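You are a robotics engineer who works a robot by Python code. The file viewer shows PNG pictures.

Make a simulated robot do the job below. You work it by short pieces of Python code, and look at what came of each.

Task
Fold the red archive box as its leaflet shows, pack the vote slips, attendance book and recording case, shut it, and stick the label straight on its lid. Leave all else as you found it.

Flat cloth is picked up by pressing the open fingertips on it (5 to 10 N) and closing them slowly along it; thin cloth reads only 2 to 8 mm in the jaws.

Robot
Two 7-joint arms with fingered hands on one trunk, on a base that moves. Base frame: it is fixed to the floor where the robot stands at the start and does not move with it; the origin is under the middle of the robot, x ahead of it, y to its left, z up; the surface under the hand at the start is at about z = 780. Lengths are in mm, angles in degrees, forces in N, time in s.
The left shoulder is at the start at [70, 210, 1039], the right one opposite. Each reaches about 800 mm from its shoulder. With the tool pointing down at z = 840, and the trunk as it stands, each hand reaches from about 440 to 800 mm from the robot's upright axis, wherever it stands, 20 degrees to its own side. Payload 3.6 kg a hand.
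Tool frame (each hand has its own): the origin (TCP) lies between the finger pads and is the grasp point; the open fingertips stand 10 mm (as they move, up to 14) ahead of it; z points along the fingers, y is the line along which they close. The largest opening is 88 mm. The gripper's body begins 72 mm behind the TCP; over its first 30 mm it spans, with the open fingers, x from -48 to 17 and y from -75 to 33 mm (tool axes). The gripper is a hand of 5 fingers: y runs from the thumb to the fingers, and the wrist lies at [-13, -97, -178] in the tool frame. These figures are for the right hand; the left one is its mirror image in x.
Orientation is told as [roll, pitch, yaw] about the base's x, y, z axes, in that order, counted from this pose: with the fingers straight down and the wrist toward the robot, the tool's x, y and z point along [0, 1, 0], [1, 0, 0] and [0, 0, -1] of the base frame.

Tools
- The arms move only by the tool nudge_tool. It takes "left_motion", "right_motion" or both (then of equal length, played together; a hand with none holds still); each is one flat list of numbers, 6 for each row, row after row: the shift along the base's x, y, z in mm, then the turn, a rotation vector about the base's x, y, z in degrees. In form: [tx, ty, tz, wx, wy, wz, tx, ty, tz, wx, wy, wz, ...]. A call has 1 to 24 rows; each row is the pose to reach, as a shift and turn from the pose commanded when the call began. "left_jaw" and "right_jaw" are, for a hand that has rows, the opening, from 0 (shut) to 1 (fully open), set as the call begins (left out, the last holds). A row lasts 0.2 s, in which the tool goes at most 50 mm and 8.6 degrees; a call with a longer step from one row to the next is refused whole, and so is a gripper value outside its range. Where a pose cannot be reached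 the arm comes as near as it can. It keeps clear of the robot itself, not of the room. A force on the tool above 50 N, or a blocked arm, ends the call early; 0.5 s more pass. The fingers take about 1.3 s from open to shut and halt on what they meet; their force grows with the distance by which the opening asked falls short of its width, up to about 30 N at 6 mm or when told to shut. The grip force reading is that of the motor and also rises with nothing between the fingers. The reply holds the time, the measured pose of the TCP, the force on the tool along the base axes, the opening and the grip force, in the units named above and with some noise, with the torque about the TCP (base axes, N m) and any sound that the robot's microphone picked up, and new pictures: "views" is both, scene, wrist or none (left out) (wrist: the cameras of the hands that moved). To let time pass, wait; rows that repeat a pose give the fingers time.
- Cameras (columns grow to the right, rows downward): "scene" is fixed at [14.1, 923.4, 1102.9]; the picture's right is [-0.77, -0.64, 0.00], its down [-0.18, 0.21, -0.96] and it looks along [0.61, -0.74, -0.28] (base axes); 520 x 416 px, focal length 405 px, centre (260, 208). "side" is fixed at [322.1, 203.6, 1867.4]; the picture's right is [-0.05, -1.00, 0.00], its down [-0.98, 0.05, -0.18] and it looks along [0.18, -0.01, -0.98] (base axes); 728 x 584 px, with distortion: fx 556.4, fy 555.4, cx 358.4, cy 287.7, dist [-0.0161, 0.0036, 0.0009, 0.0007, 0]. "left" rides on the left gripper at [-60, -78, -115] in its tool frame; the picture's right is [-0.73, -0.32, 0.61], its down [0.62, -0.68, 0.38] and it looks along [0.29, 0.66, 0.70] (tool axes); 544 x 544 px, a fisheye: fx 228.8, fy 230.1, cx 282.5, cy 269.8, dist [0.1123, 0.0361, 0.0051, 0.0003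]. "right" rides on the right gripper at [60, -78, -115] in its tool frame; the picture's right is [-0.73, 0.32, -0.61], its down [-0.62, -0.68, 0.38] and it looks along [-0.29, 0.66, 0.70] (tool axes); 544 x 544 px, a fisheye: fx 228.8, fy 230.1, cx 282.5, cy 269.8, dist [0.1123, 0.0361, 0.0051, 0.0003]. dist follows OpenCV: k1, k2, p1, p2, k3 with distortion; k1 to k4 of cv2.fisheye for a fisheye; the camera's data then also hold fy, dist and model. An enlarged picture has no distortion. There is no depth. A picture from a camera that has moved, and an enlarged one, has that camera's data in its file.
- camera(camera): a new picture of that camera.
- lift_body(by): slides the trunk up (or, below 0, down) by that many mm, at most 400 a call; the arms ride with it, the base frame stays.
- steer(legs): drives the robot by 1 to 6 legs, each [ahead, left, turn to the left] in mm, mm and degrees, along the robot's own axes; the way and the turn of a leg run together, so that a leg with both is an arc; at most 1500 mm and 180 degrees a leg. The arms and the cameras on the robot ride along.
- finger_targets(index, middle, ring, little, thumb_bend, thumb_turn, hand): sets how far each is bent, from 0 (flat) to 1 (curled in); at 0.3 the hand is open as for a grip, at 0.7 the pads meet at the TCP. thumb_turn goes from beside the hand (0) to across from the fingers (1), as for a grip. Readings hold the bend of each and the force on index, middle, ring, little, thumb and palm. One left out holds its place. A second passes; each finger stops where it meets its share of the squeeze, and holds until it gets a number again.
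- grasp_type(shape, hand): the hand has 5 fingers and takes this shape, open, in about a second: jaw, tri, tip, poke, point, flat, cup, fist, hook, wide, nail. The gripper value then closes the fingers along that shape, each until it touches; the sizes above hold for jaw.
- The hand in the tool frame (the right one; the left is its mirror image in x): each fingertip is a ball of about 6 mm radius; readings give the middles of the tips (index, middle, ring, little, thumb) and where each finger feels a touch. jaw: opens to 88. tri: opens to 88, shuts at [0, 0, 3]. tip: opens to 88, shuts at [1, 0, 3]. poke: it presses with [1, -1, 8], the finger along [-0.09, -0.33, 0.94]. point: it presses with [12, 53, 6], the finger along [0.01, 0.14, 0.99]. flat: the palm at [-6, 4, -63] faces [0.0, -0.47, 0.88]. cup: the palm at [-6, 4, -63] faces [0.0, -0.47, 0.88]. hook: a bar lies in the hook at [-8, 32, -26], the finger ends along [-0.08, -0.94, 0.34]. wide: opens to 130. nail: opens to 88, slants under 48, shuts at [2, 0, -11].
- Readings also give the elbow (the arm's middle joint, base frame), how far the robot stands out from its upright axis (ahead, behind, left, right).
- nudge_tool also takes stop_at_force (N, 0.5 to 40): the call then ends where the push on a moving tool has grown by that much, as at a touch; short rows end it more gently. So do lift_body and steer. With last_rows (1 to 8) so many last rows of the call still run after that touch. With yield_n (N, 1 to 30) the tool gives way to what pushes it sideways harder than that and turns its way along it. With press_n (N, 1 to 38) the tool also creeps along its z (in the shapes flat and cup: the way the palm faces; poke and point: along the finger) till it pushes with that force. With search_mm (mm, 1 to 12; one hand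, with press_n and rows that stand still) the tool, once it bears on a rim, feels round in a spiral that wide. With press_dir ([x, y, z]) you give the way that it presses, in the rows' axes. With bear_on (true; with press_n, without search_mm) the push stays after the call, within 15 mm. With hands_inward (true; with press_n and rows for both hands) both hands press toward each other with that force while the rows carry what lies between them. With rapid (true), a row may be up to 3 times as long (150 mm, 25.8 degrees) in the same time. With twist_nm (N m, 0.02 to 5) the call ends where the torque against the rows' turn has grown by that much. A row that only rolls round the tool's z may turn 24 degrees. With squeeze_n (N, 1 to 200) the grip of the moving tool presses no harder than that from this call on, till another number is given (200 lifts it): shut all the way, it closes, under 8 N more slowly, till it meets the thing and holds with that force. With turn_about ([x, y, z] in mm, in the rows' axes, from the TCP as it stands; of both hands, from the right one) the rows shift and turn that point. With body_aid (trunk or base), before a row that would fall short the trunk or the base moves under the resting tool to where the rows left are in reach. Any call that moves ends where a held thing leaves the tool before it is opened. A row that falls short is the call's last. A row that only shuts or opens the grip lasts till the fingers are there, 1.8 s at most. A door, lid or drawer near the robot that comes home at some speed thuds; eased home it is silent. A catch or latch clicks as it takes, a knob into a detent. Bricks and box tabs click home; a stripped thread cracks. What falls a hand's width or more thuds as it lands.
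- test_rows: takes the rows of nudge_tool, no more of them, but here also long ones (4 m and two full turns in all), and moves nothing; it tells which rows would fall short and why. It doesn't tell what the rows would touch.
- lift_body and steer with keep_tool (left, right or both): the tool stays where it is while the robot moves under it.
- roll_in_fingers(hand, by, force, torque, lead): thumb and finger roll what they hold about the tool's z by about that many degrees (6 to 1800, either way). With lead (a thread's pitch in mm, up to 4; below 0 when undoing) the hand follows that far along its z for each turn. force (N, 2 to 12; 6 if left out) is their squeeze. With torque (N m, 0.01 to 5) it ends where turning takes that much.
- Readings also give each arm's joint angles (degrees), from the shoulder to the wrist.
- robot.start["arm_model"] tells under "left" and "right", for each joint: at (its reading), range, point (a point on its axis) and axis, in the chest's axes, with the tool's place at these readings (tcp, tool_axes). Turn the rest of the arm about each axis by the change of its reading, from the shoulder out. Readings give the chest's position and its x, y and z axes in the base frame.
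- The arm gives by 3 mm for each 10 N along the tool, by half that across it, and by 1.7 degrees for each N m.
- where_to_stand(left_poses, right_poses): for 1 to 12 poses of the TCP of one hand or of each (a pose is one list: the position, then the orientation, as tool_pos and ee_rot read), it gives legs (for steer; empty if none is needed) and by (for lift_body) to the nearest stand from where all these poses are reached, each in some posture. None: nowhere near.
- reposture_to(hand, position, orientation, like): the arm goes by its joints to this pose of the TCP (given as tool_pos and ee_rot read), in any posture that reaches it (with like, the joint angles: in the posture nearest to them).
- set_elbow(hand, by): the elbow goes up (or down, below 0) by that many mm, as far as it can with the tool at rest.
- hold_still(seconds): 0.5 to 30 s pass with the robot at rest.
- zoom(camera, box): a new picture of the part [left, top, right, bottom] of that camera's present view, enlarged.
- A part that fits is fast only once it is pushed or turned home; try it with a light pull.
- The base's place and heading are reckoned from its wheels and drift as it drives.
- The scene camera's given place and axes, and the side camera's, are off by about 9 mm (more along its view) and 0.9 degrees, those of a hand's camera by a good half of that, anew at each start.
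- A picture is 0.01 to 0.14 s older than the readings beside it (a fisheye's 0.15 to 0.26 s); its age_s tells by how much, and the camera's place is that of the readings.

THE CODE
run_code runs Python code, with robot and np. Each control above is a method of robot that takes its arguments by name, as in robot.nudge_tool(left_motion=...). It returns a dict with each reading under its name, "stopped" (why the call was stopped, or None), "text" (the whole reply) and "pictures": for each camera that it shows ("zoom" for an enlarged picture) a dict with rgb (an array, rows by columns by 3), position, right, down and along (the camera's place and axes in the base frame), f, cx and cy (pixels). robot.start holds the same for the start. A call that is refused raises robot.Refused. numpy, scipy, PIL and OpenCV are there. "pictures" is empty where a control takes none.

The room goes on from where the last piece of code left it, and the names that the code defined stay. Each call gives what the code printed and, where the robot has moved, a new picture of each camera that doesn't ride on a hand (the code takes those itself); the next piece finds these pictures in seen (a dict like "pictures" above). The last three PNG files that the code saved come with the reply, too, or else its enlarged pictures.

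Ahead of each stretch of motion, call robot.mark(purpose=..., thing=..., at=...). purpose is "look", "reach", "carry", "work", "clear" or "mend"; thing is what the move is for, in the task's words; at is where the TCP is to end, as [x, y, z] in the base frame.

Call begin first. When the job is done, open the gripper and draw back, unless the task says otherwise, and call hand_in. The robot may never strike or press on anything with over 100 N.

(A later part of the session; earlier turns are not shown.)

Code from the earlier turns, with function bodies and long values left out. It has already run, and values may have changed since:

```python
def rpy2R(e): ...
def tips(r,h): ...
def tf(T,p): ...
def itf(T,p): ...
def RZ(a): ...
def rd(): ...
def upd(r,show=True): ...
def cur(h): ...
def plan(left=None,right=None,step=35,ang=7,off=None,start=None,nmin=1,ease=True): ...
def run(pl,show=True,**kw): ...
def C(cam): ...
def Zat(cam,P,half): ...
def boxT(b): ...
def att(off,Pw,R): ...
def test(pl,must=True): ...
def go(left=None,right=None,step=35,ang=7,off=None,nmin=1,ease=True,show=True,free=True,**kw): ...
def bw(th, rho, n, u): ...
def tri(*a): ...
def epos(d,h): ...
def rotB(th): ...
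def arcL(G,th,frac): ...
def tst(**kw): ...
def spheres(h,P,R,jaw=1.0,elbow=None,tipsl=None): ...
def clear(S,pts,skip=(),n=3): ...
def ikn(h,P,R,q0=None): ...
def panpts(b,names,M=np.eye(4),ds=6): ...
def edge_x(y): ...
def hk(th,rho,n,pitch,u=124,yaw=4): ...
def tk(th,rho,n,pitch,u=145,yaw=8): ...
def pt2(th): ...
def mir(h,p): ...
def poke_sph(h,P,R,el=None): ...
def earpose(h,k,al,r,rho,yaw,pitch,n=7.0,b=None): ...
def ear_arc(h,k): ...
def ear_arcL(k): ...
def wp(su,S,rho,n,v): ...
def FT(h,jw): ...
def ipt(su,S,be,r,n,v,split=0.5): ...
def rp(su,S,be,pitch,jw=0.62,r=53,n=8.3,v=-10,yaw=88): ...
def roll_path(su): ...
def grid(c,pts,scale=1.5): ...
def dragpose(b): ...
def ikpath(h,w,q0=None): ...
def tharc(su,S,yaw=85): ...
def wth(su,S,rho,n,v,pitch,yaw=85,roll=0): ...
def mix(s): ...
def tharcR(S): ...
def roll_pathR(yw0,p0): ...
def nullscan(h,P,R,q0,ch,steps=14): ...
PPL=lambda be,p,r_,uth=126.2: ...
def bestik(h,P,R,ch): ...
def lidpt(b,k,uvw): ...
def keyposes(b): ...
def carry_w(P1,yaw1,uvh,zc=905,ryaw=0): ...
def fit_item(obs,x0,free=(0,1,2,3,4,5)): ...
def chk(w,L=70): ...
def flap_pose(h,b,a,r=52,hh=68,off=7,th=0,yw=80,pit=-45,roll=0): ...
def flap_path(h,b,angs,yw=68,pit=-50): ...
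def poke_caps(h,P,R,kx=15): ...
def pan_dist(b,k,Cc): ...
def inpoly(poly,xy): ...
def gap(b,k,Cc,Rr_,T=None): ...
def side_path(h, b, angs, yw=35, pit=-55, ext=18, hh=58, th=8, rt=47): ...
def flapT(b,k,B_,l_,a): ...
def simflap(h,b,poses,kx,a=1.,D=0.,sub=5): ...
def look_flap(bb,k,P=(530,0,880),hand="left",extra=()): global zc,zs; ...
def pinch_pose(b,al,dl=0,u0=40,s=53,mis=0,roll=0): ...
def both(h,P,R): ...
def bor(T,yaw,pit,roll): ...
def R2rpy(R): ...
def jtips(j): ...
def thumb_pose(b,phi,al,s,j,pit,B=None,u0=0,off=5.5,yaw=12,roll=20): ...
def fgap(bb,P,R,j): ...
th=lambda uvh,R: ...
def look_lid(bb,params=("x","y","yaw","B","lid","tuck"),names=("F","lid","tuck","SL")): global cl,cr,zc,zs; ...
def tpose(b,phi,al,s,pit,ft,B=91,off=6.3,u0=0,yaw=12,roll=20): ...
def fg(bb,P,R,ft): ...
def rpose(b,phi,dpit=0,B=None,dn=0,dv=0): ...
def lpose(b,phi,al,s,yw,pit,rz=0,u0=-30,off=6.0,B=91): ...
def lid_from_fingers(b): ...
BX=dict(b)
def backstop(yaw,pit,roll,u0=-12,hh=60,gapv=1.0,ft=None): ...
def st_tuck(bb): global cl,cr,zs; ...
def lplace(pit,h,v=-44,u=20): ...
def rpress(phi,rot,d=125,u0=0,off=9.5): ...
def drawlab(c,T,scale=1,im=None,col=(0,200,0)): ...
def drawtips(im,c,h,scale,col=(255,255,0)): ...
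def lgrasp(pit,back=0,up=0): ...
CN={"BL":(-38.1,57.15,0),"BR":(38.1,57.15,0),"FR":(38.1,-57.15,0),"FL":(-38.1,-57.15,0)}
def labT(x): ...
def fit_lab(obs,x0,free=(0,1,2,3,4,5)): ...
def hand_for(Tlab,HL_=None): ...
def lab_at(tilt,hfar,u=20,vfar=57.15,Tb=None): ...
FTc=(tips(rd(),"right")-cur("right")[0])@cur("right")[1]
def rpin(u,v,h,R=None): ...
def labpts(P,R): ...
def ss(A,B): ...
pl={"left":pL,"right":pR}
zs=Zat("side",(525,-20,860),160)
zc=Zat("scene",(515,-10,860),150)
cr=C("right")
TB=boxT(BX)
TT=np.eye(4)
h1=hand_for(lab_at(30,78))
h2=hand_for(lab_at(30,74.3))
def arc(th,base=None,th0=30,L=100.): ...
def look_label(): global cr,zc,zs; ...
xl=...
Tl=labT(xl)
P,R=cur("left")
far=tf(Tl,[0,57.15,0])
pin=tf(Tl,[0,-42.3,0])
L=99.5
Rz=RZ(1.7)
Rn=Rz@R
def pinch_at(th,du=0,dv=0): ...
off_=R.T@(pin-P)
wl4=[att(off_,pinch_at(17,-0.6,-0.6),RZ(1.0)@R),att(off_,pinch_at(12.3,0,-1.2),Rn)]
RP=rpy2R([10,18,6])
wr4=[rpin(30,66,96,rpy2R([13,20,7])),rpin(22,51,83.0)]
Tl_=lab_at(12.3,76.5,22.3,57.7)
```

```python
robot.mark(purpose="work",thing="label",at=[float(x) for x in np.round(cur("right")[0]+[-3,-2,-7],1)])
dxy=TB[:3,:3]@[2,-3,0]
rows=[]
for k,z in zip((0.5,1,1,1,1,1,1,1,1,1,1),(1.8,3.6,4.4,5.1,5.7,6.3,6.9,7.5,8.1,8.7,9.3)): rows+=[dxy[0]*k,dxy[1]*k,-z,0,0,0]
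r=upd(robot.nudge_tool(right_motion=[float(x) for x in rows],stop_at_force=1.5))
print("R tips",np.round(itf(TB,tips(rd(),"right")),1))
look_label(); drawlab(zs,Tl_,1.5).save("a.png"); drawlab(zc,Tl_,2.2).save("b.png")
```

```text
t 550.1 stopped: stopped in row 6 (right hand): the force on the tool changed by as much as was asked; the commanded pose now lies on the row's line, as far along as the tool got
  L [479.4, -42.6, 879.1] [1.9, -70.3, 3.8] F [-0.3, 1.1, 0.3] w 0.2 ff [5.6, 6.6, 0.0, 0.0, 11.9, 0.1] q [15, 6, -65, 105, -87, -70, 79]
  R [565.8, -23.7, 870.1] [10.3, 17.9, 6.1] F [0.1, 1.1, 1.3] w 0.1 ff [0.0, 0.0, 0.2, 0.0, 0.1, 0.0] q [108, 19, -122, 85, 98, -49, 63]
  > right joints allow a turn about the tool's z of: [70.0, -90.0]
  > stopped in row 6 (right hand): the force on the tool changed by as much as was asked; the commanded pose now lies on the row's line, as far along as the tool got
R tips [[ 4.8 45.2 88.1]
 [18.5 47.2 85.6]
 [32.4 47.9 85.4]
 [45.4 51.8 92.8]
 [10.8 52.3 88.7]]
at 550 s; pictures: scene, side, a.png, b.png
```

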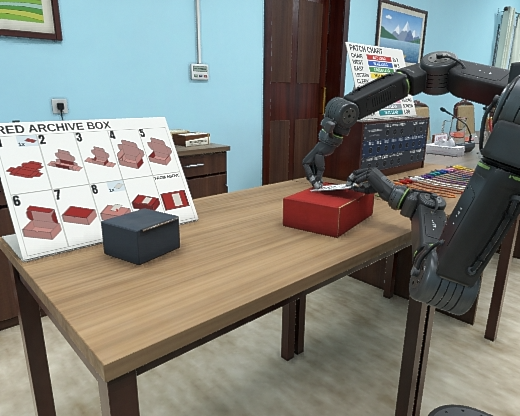

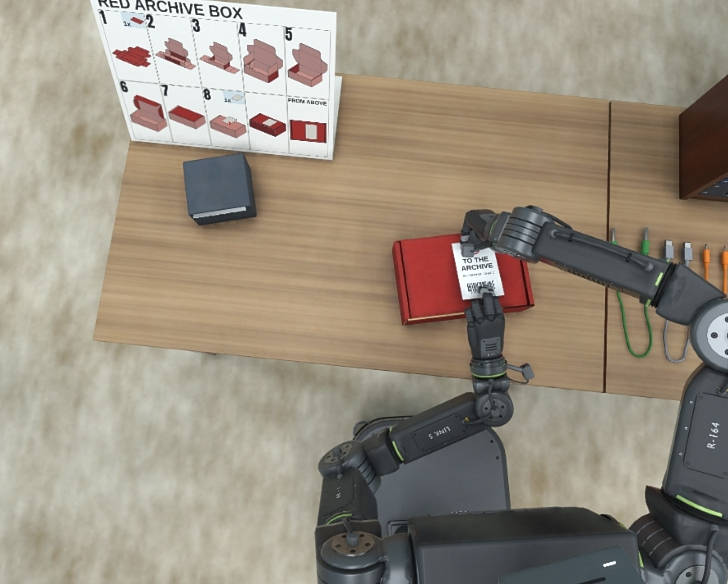

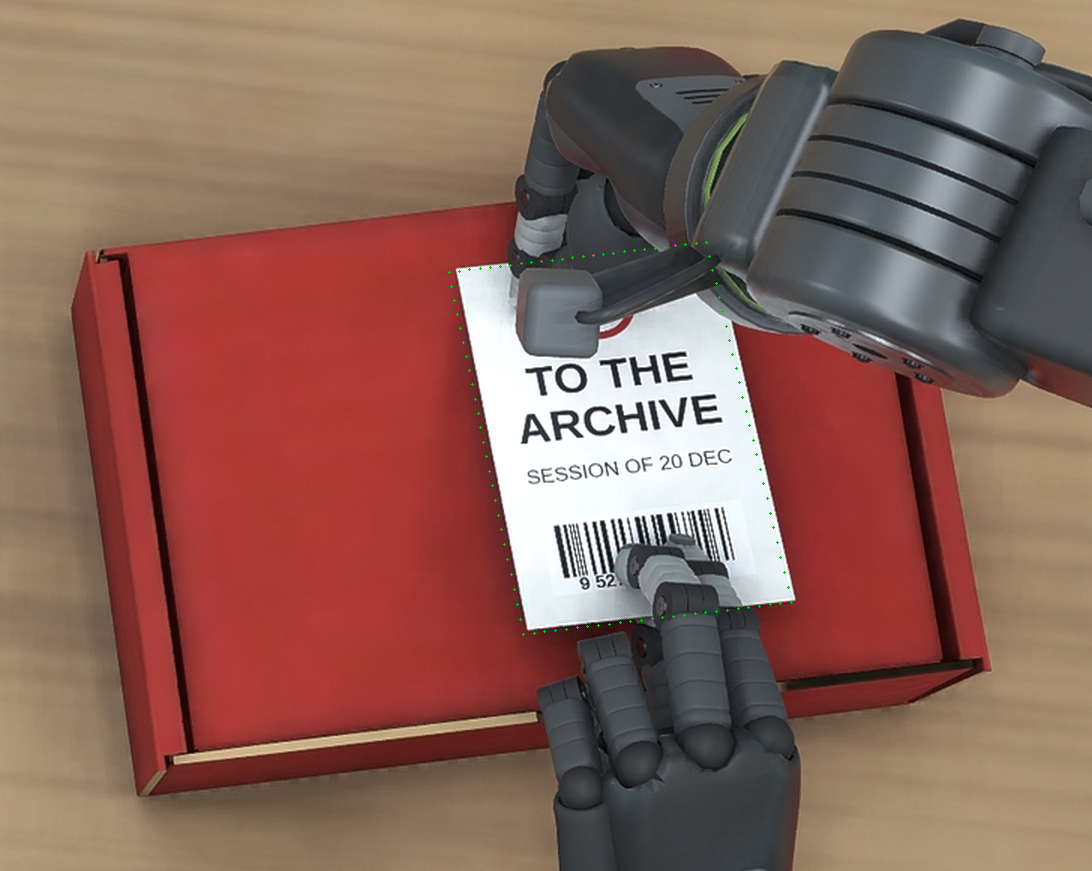

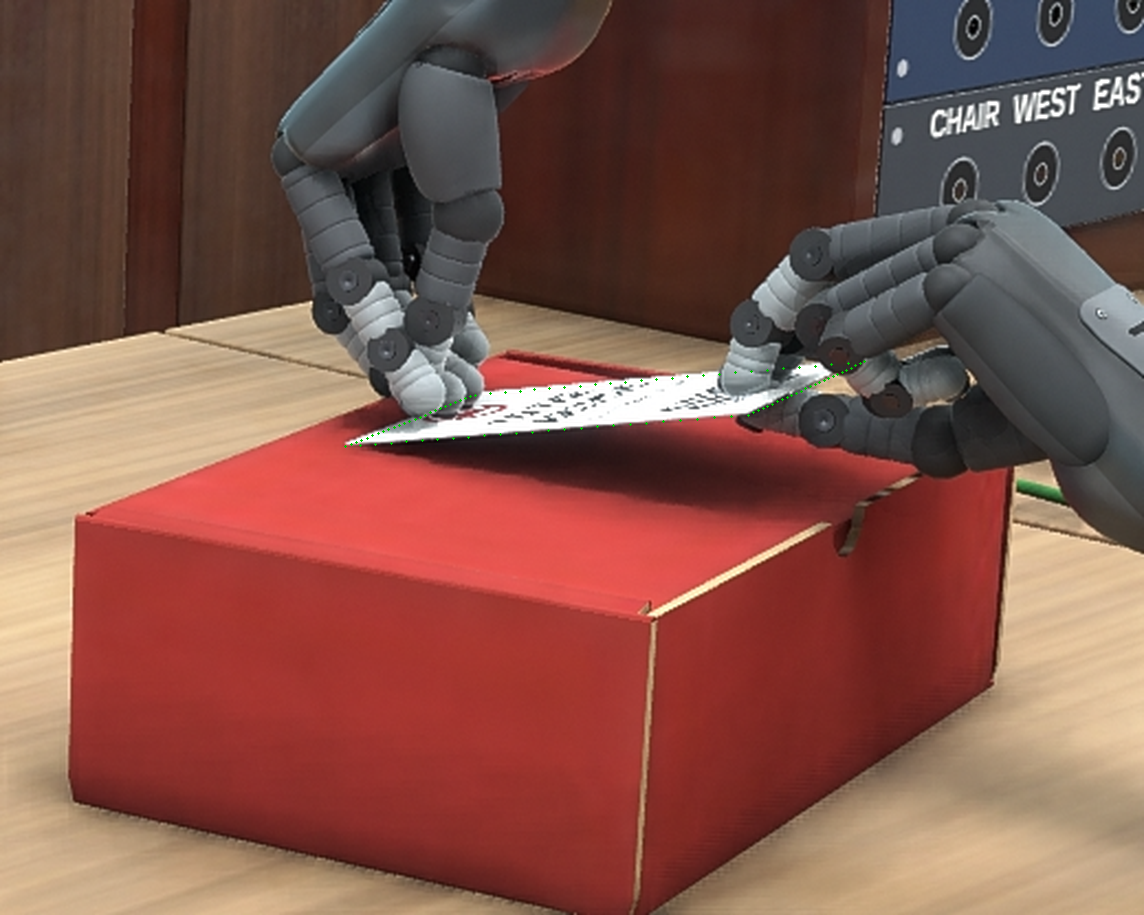

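```python
r=upd(robot.nudge_tool(right_motion=[0,0,0,0,0,0]*4,press_n=2,press_dir=[0,0,-1],bear_on=True))
print("R tips",np.round(itf(TB,tips(rd(),"right")),1)); print([l for l in r["text"].split("\n") if "mean" in l or "touch" in l or "bend" in l])
look_label(); drawlab(zs,Tl_,1.5).save("a.png"); drawlab(zc,Tl_,2.2).save("b.png")
```

```text
t 551.0 stopped: None
  L [479.3, -42.5, 879.1] [2.0, -70.4, 3.8] F [0.6, -0.6, -0.5] w 0.2 ff [5.1, 7.8, 0.0, 0.0, 13.1, 0.1] q [15, 6, -65, 105, -87, -70, 79]
  R [566.1, -23.4, 869.7] [10.3, 17.9, 6.1] F [0.3, 0.0, 2.0] w 0.1 ff [0.0, 0.1, 1.1, 0.1, 0.1, 0.0] q [108, 18, -122, 85, 98, -49, 63]
  > right joints allow a turn about the tool's z of: [70.0, -90.0]
R tips [[ 4.5 45.5 87.7]
 [17.9 46.1 85.1]
 [32.1 48.2 85. ]
 [45.1 52.1 92.4]
 [11.4 51.5 89.5]]
['left_mean force: [-0.27, 0.22, 0.18]', 'left_bend: [0.71, 0.71, 1.0, 1.0, 0.7, 1.0]', 'left_touch: [[-6.6, -1.5, 2.8], [5.1, -0.7, 4.0], -, -, [-0.8, -2.0, 1.2]]', 'right_mean force: [0.09, -0.1, 1.5]', 'right_bend: [0.71, 0.71, 0.71, 0.71, 0.74, 1.0]', 'right_touch: [-, -, [-26.8, -0.2, 6.2], -, -]']
at 551 s; pictures: scene, side, a.png, b.png
```

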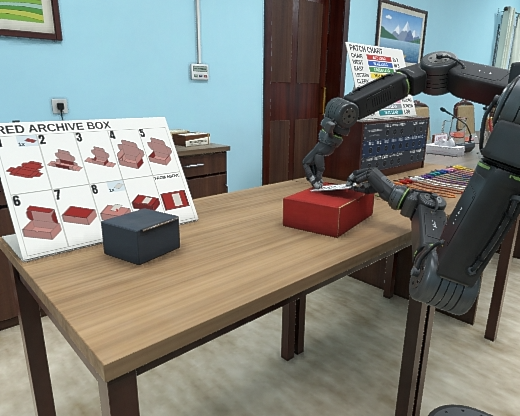

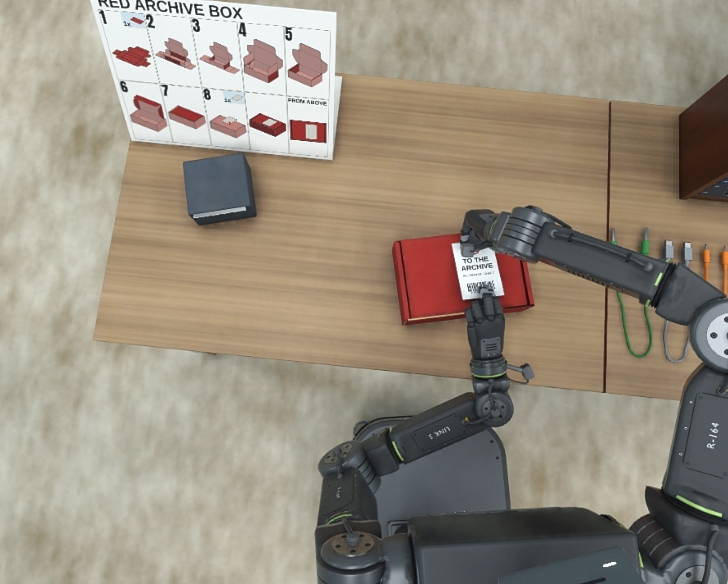

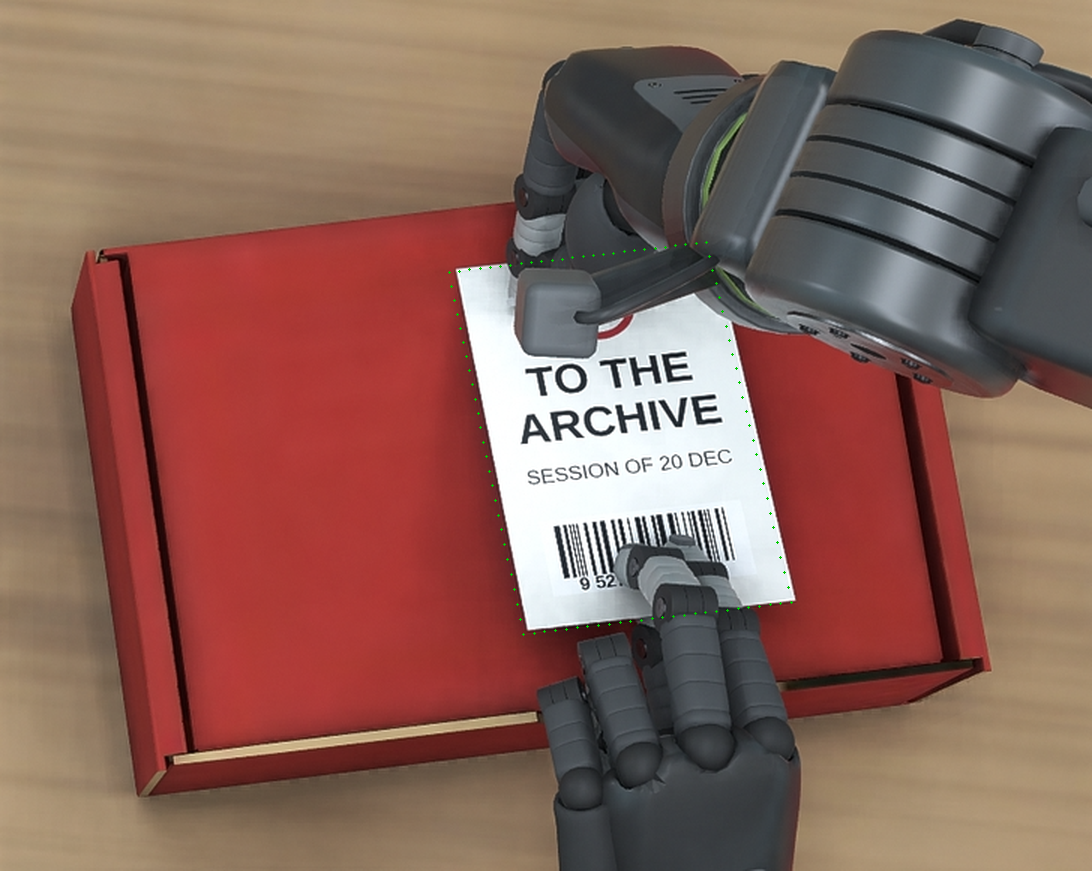

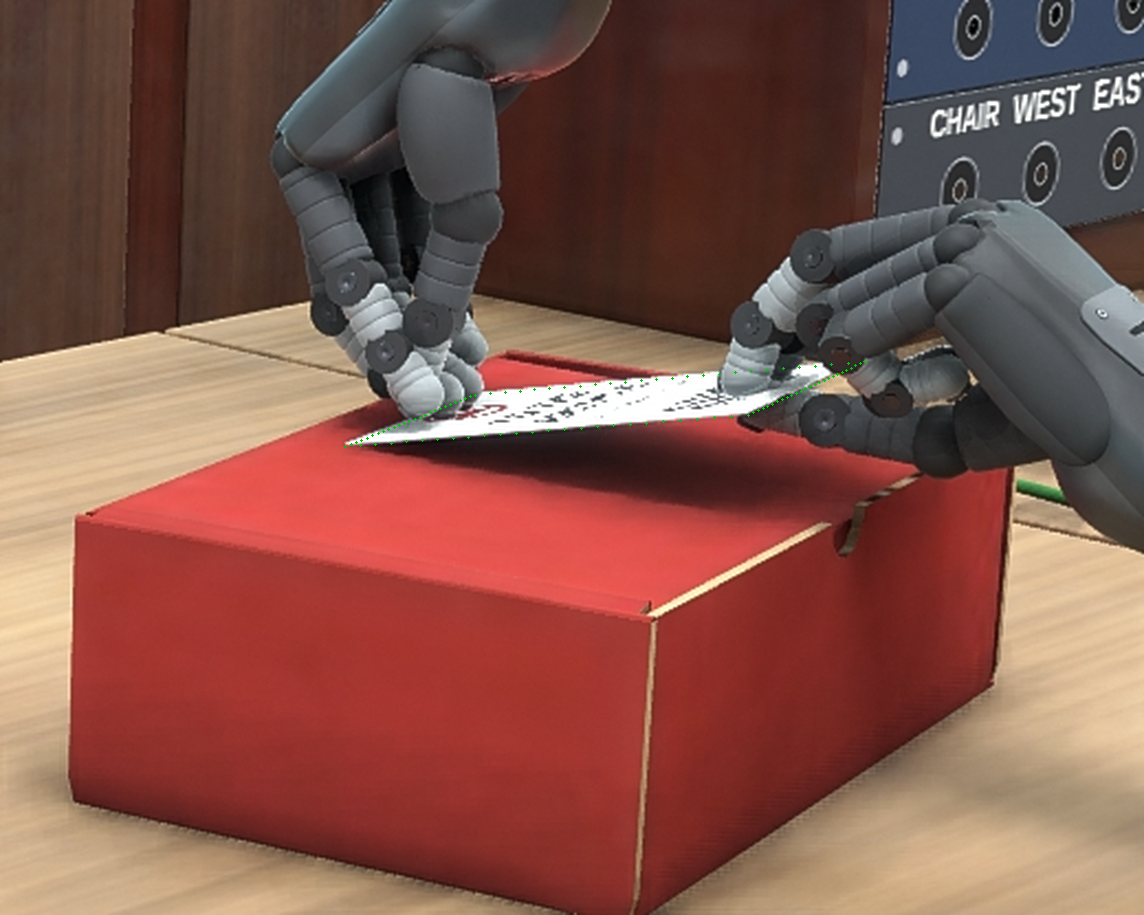

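```python
robot.mark(purpose="clear",thing="label",at=[float(x) for x in np.round(cur("left")[0]-TB[:3,1]*45,1)])
r=upd(robot.nudge_tool(left_motion=[0,0,0,0,0,0],left_jaw=0.12))
print("L tips",np.round(itf(TB,tips(rd(),"left"))[[0,1,4]],1)); print("R tips",np.round(itf(TB,tips(rd(),"right"))[1:3],1))
look_label(); drawlab(zs,Tl_,1.5).save("a.png"); drawlab(zc,Tl_,2.2).save("b.png")
```

```text
t 552.7 stopped: None
  L [479.5, -42.6, 879.0] [2.0, -70.4, 3.8] F [0.3, -0.6, 0.0] w 11.7 ff [0.1, 0.1, 0.0, 0.0, 0.2, 0.0] q [15, 6, -64, 105, -87, -70, 79]
  R [566.4, -22.3, 868.7] [10.3, 17.9, 6.1] F [-0.3, 0.5, 1.8] w 0.1 ff [0.1, 0.1, 0.6, 0.0, 0.0, 0.0] q [108, 18, -122, 85, 98, -49, 63]
  > left joints allow a turn about the tool's z of: [220.0, -30.0]
L tips [[ 31.5 -33.4 108.1]
 [ 16.3 -35.1 108.8]
 [ 23.4 -43.4  86.3]]
R tips [[16.8 46.5 84.1]
 [31.  48.6 84. ]]
at 553 s; pictures: scene, side, a.png, b.png
```

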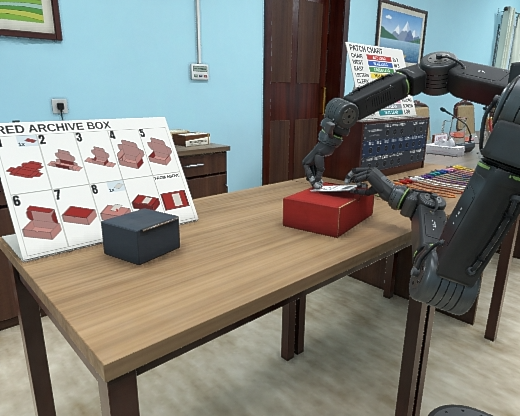

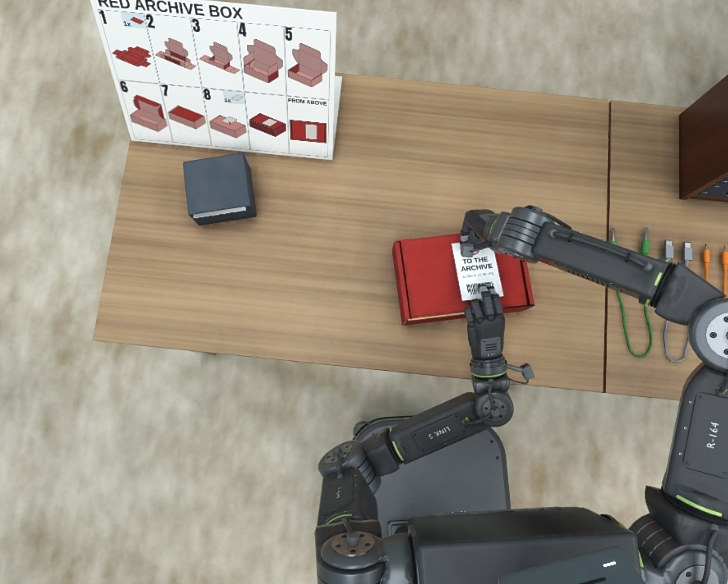

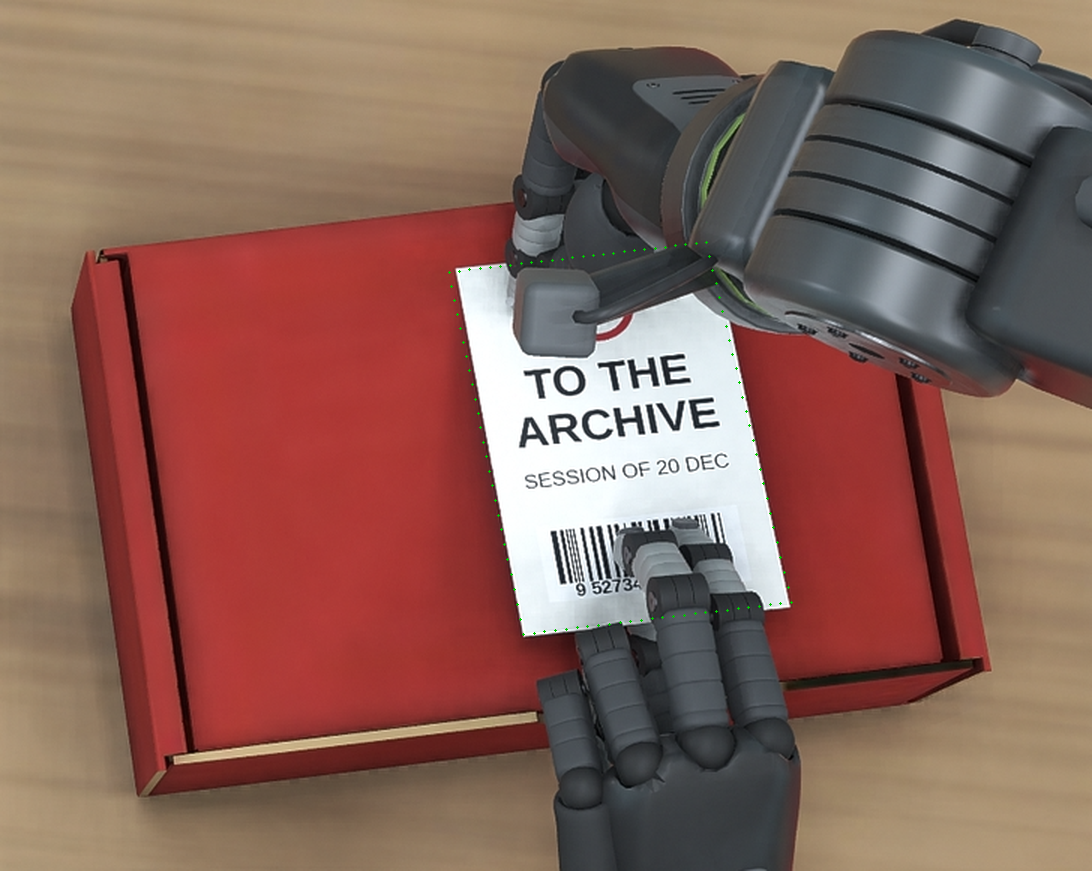

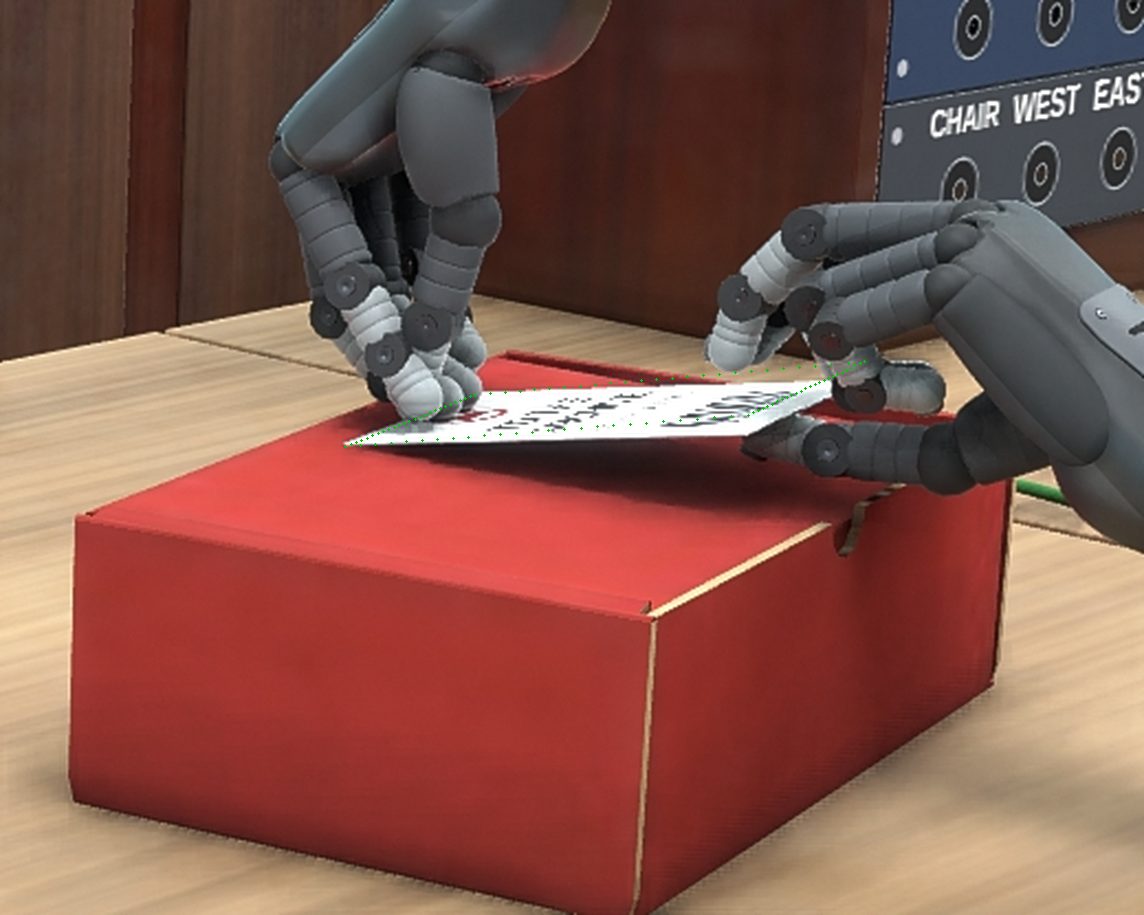

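```python
P,R=cur("left"); vb=TB[:3,1]; ub=TB[:3,0]
w1=[(P-vb*27,R)]
w2=[(P-vb*33-ub*12+[0,0,12],R),(P-vb*35-ub*110+[0,0,50],RZ(-12)@R),(np.array([450,190,935.]),rpy2R([0,-55,-15]))]
print(tst(left=w1+w2))
pa=plan(w1,None,4.5,5)["left"]; pb=plan(w2,None,30,6,None,{"left":pa[-1]})["left"]
pl={"left":pa+pb[1:]}; print(len(pl["left"])); test(pl)
robot.mark(purpose="clear",thing="label",at=[float(x) for x in np.round(w2[-1][0],1)])
r=run(pl)
print("R tips",np.round(itf(TB,tips(rd(),"right"))[1:3],1))
look_label(); Tl_=lab_at(0,76,23,58)
drawlab(zs,Tl_,1.5).save("a.png"); drawlab(zc,Tl_,2.2).save("b.png"); drawlab(cr,Tl_,2).save("c.png")
```

```text
left hand would fall short: row 7, 8, 9 (row 7: joint 4 at its end (1 is at the shoulder); short by 10.0 mm and 2.0 degrees; the last pose is in reach with the trunk moved by 50.0 mm; with body_aid the robot looks for a place from which the rows are in reach)
19
TEST: left hand would fall short: row 16, 17, 18 (row 16: joint 4 at its end (1 is at the shoulder); short by 27.0 mm and 4.0 degrees; the last pose is in reach with the trunk moved by 50.0 mm; with body_aid the robot looks for a place from which the rows are in reach)
Traceback (most recent call last):
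  File "code232", line 6, in <module>
    pl={"left":pa+pb[1:]}; print(len(pl["left"])); test(pl)
                                                   ~~~~^^^^
  File "code39", line 10, in test
    if must: raise RuntimeError("out of reach, nothing moved")
             ^^^^^^^^^^^^^^^^^^^^^^^^^^^^^^^^^^^^^^^^^^^^^^^^^
RuntimeError: out of reach, nothing moved
at 553 s; pictures: scene, side
```

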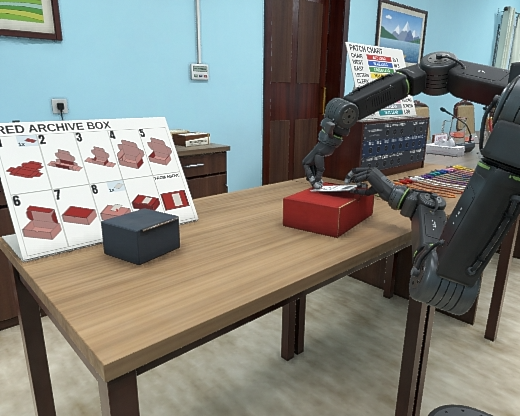

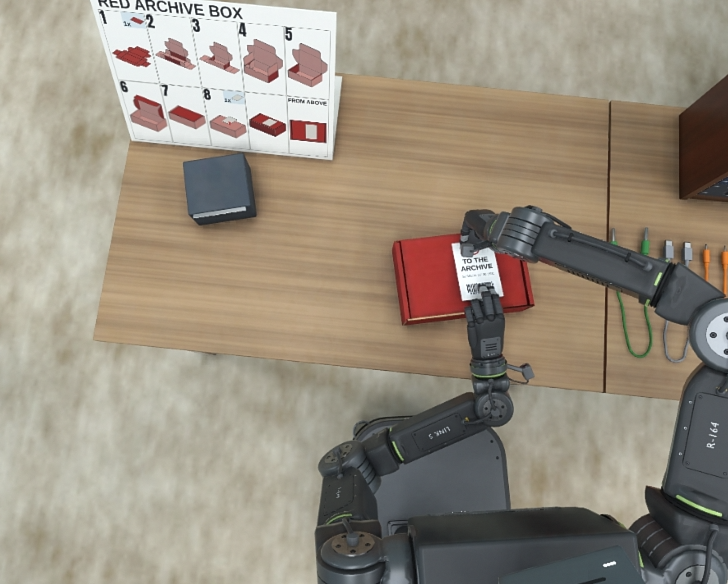

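```python
P,R=cur("left")
w2=[(P-vb*32-ub*12+[0,0,12],R),(P-vb*22-ub*120+[0,0,40],RZ(-12)@rpy2R([2,-62,4])),(np.array([495,225,915.]),rpy2R([0,-45,-18]))]
print(tst(left=w1+w2))
pa=plan(w1,None,4.5,5)["left"]; pb=plan(w2,None,30,6,None,{"left":pa[-1]})["left"]
pl={"left":pa+pb[1:]}; print(len(pl["left"])); test(pl)
pts=panpts(BX,["lid","F","B","SL","SR","pL","pR"])
print([clear(spheres("left",P_,R_,0.12),pts,n=1)[0][1] for P_,R_ in pl["left"]], [round(ss(spheres("left",P_,R_,0.12),spheres("right",*cur("right"),0))[0]) for P_,R_ in pl["left"]])
robot.mark(purpose="clear",thing="label",at=[float(x) for x in np.round(w2[-1][0],1)])
r=run(pl)
print("R tips",np.round(itf(TB,tips(rd(),"right"))[1:3],1))
look_label(); Tl_=lab_at(0,76,23,58)
drawlab(zs,Tl_,1.5).save("a.png"); drawlab(zc,Tl_,2.2).save("b.png"); drawlab(cr,Tl_,2).save("c.png")
```

```text
every row is in reach
20
[1, 3, 3, 2, 1, 3, 5, 7, 7, 16, 28, 37, 43, 45, 44, 55, 74, 95, 117, 127] [54, 56, 59, 63, 67, 71, 74, 78, 80, 83, 84, 91, 93, 99, 111, 125, 142, 161, 182, 193]
t 557.9 stopped: None
  L [495.5, 224.3, 915.1] [-0.2, -45.2, -18.0] F [-0.4, 0.4, -0.7] w 11.1 ff [0.1, 0.1, 0.0, 0.0, 0.0, 0.1] q [8, 75, -28, 135, -16, -33, 84]
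  R [567.1, -20.6, 866.0] [10.2, 17.9, 6.1] F [-1.0, -1.2, 2.4] w 0.1 ff [0.1, 0.0, 0.7, 0.0, 0.0, 0.0] q [108, 18, -122, 85, 98, -49, 63]
  > left joints allow a turn about the tool's z of: [30.0, -50.0]
R tips [[15.1 47.3 81.4]
 [29.4 49.4 81.3]]
at 558 s; pictures: scene, side, a.png, b.png, c.png
```

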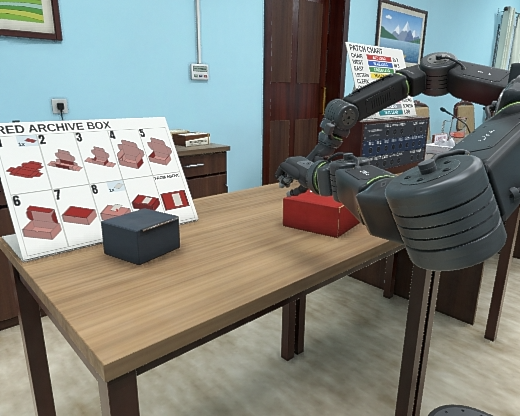

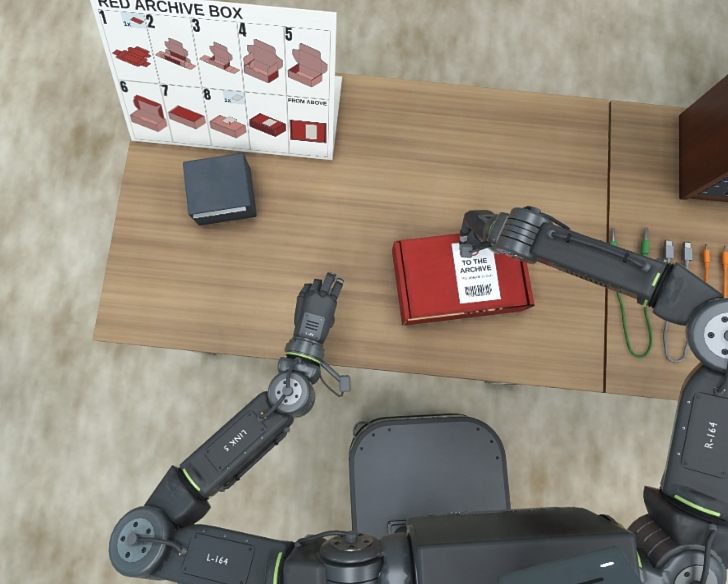

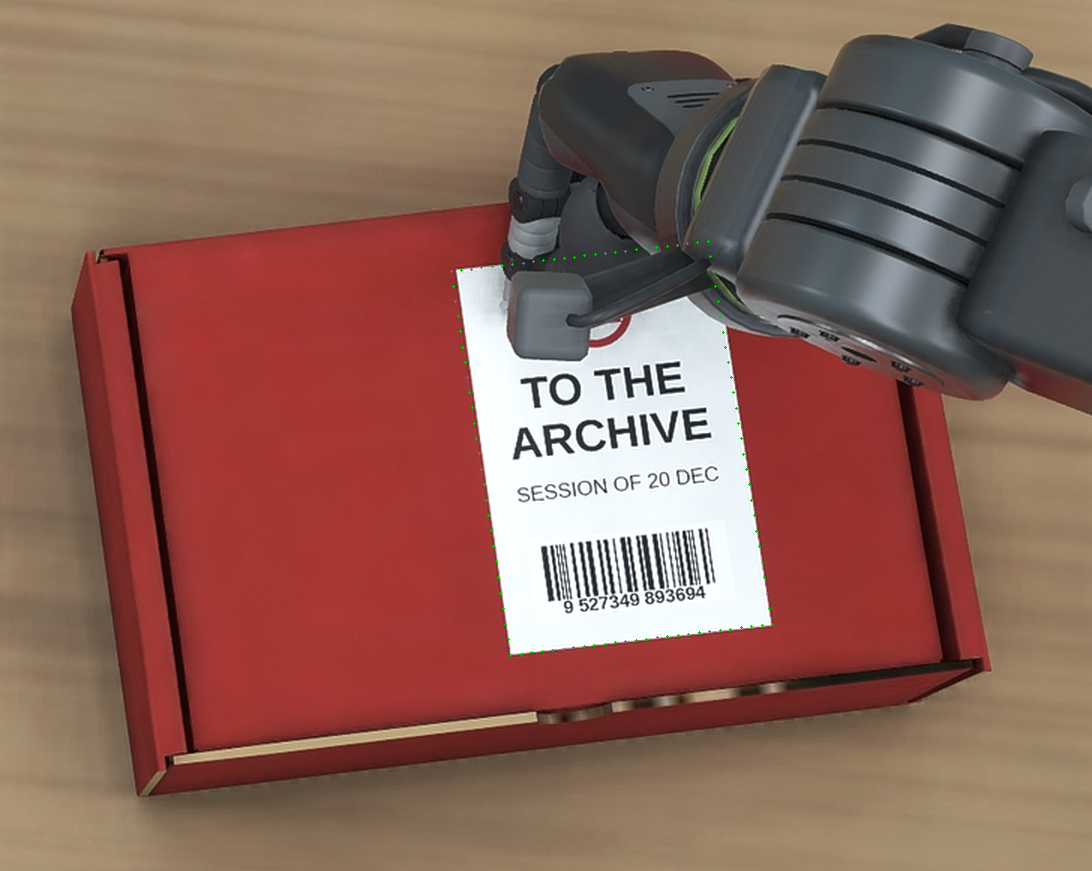

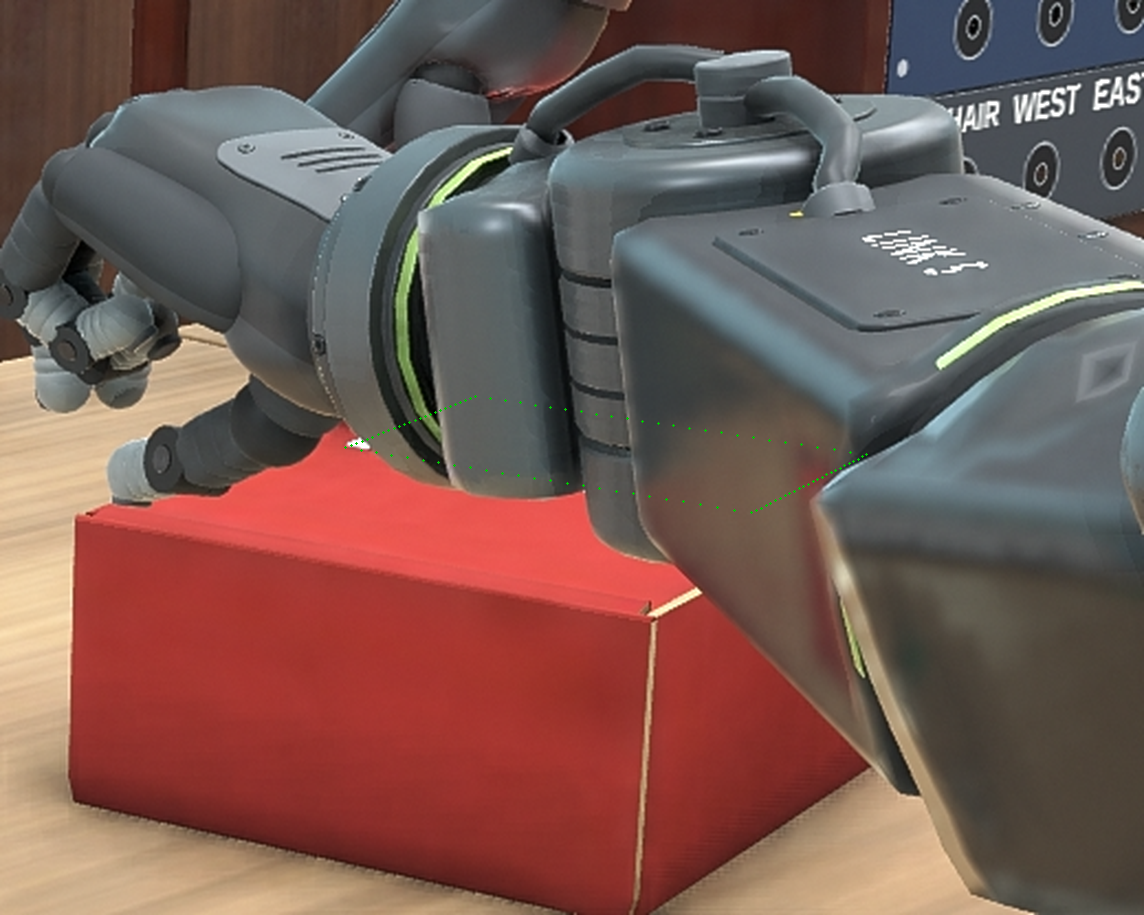

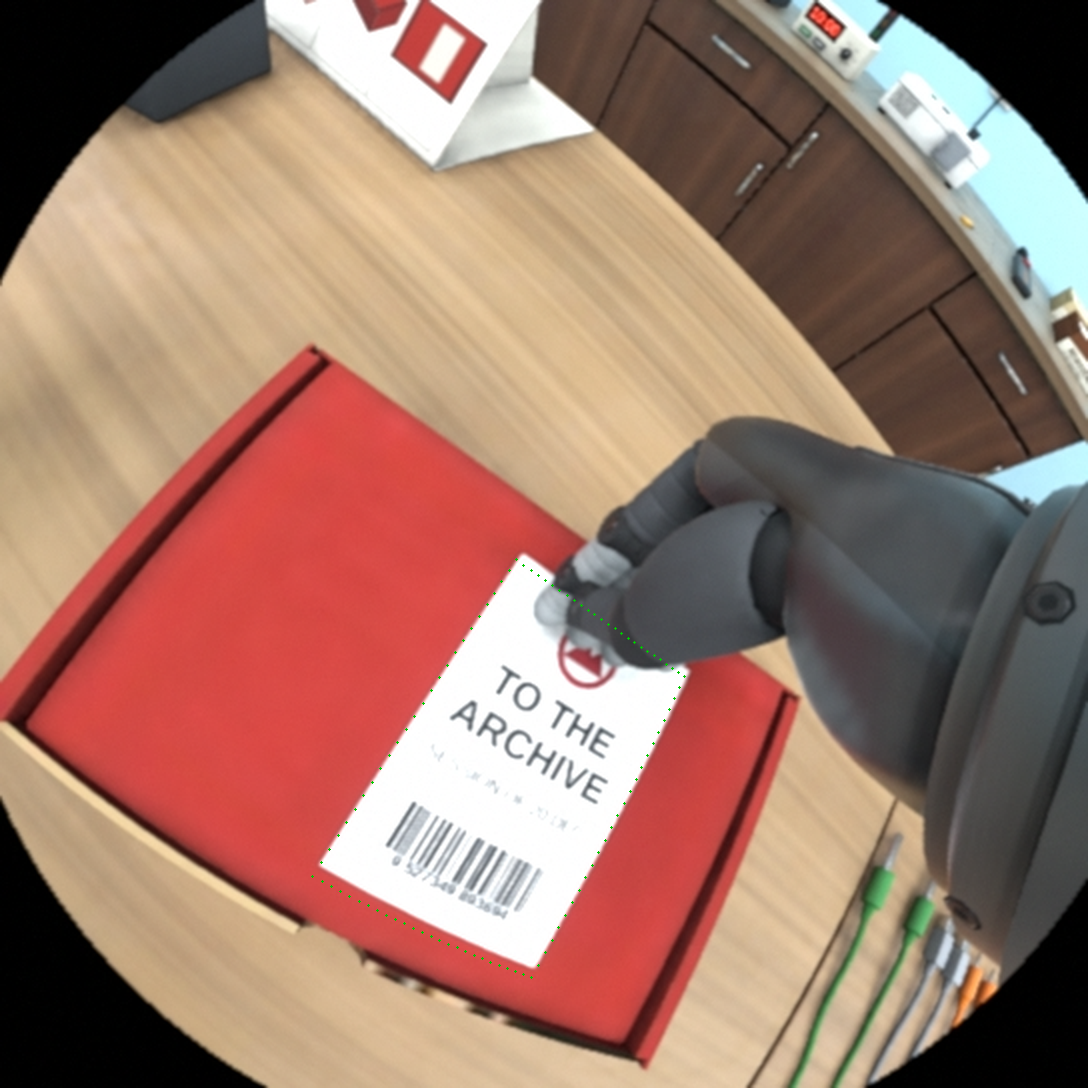

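```python
robot.mark(purpose="work",thing="label",at=[float(x) for x in np.round(cur("right")[0],1)])
r=upd(robot.nudge_tool(right_motion=[0,0,0,0,0,0]*5,press_n=10,press_dir=[0,0,-1]))
print("R tips",np.round(itf(TB,tips(rd(),"right")),1)); print([l for l in r["text"].split("\n") if "right_mean" in l or "right_touch" in l])
RP2=rpy2R([8,8,6])
w=[rpin(22,44,84),rpin(23,8,84,RP2),rpin(23,2,79,RP2)]
r=go(right=w,step=14,ang=5)
r=upd(robot.nudge_tool(right_motion=[0,0,0,0,0,0]*6,press_n=10,press_dir=[0,0,-1]))
print("R tips",np.round(itf(TB,tips(rd(),"right")),1)); print([l for l in r["text"].split("\n") if "right_mean" in l or "right_touch" in l])
look_label()
drawlab(zs,Tl_,1.5).save("a.png"); drawlab(cr,Tl_,2).save("c.png")
```

```text
t 559.1 stopped: None
  L [495.1, 224.2, 914.9] [0.0, -45.1, -17.8] F [-0.4, -0.5, -0.2] w 11.1 ff [0.0, 0.0, 0.0, 0.1, 0.0, 0.0] q [8, 75, -28, 135, -16, -33, 84]
  R [566.3, -20.9, 865.1] [9.9, 17.7, 6.0] F [1.1, 0.3, 11.3] w 0.1 ff [0.0, 0.0, 2.4, 0.0, 0.1, 0.0] q [108, 18, -122, 84, 97, -49, 63]
  > right joints allow a turn about the tool's z of: [70.0, -90.0]
R tips [[ 2.  45.9 83.1]
 [15.6 45.6 81.8]
 [30.  47.1 82. ]
 [42.6 52.4 88. ]
 [ 8.  52.7 84.3]]
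['right_mean force: [0.29, -1.09, 6.35]', 'right_touch: [-, -, [-26.1, -1.2, 6.5], -, -]']
t 561.5 stopped: None
  L [495.3, 223.3, 915.0] [0.0, -45.1, -17.8] F [-0.5, 0.0, -0.5] w 11.1 ff [0.2, 0.1, 0.0, 0.0, 0.0, 0.1] q [8, 75, -29, 135, -16, -33, 84]
  R [520.8, -25.7, 867.5] [8.1, 8.2, 6.1] F [-0.2, 0.1, -0.8] w 0.1 ff [0.1, 0.0, 0.0, 0.0, 0.0, 0.1] q [113, 23, -126, 106, 73, -46, 89]
  > right joints allow a turn about the tool's z of: [90.0, -30.0]
t 562.9 stopped: None
  L [494.8, 223.5, 915.0] [-0.2, -45.2, -17.9] F [-0.9, 0.6, 0.0] w 11.1 ff [0.0, 0.0, 0.0, 0.1, 0.0, 0.1] q [8, 75, -29, 135, -16, -33, 84]
  R [523.5, -24.9, 863.6] [7.8, 8.1, 6.1] F [1.2, 0.2, 10.1] w 0.1 ff [0.1, 0.0, 4.0, 0.1, 0.0, 0.1] q [112, 22, -126, 105, 72, -46, 89]
  > right joints allow a turn about the tool's z of: [90.0, -30.0]
R tips [[ 3.2  3.2 81.3]
 [17.5  4.7 80. ]
 [31.3  5.1 80.6]
 [43.5  9.2 88.5]
 [ 9.5  8.9 83.4]]
['right_mean force: [0.93, -0.01, 6.92]', 'right_touch: [-, -, [-25.6, -0.7, 5.9], -, -]']
at 563 s; pictures: scene, side, a.png, c.png
```

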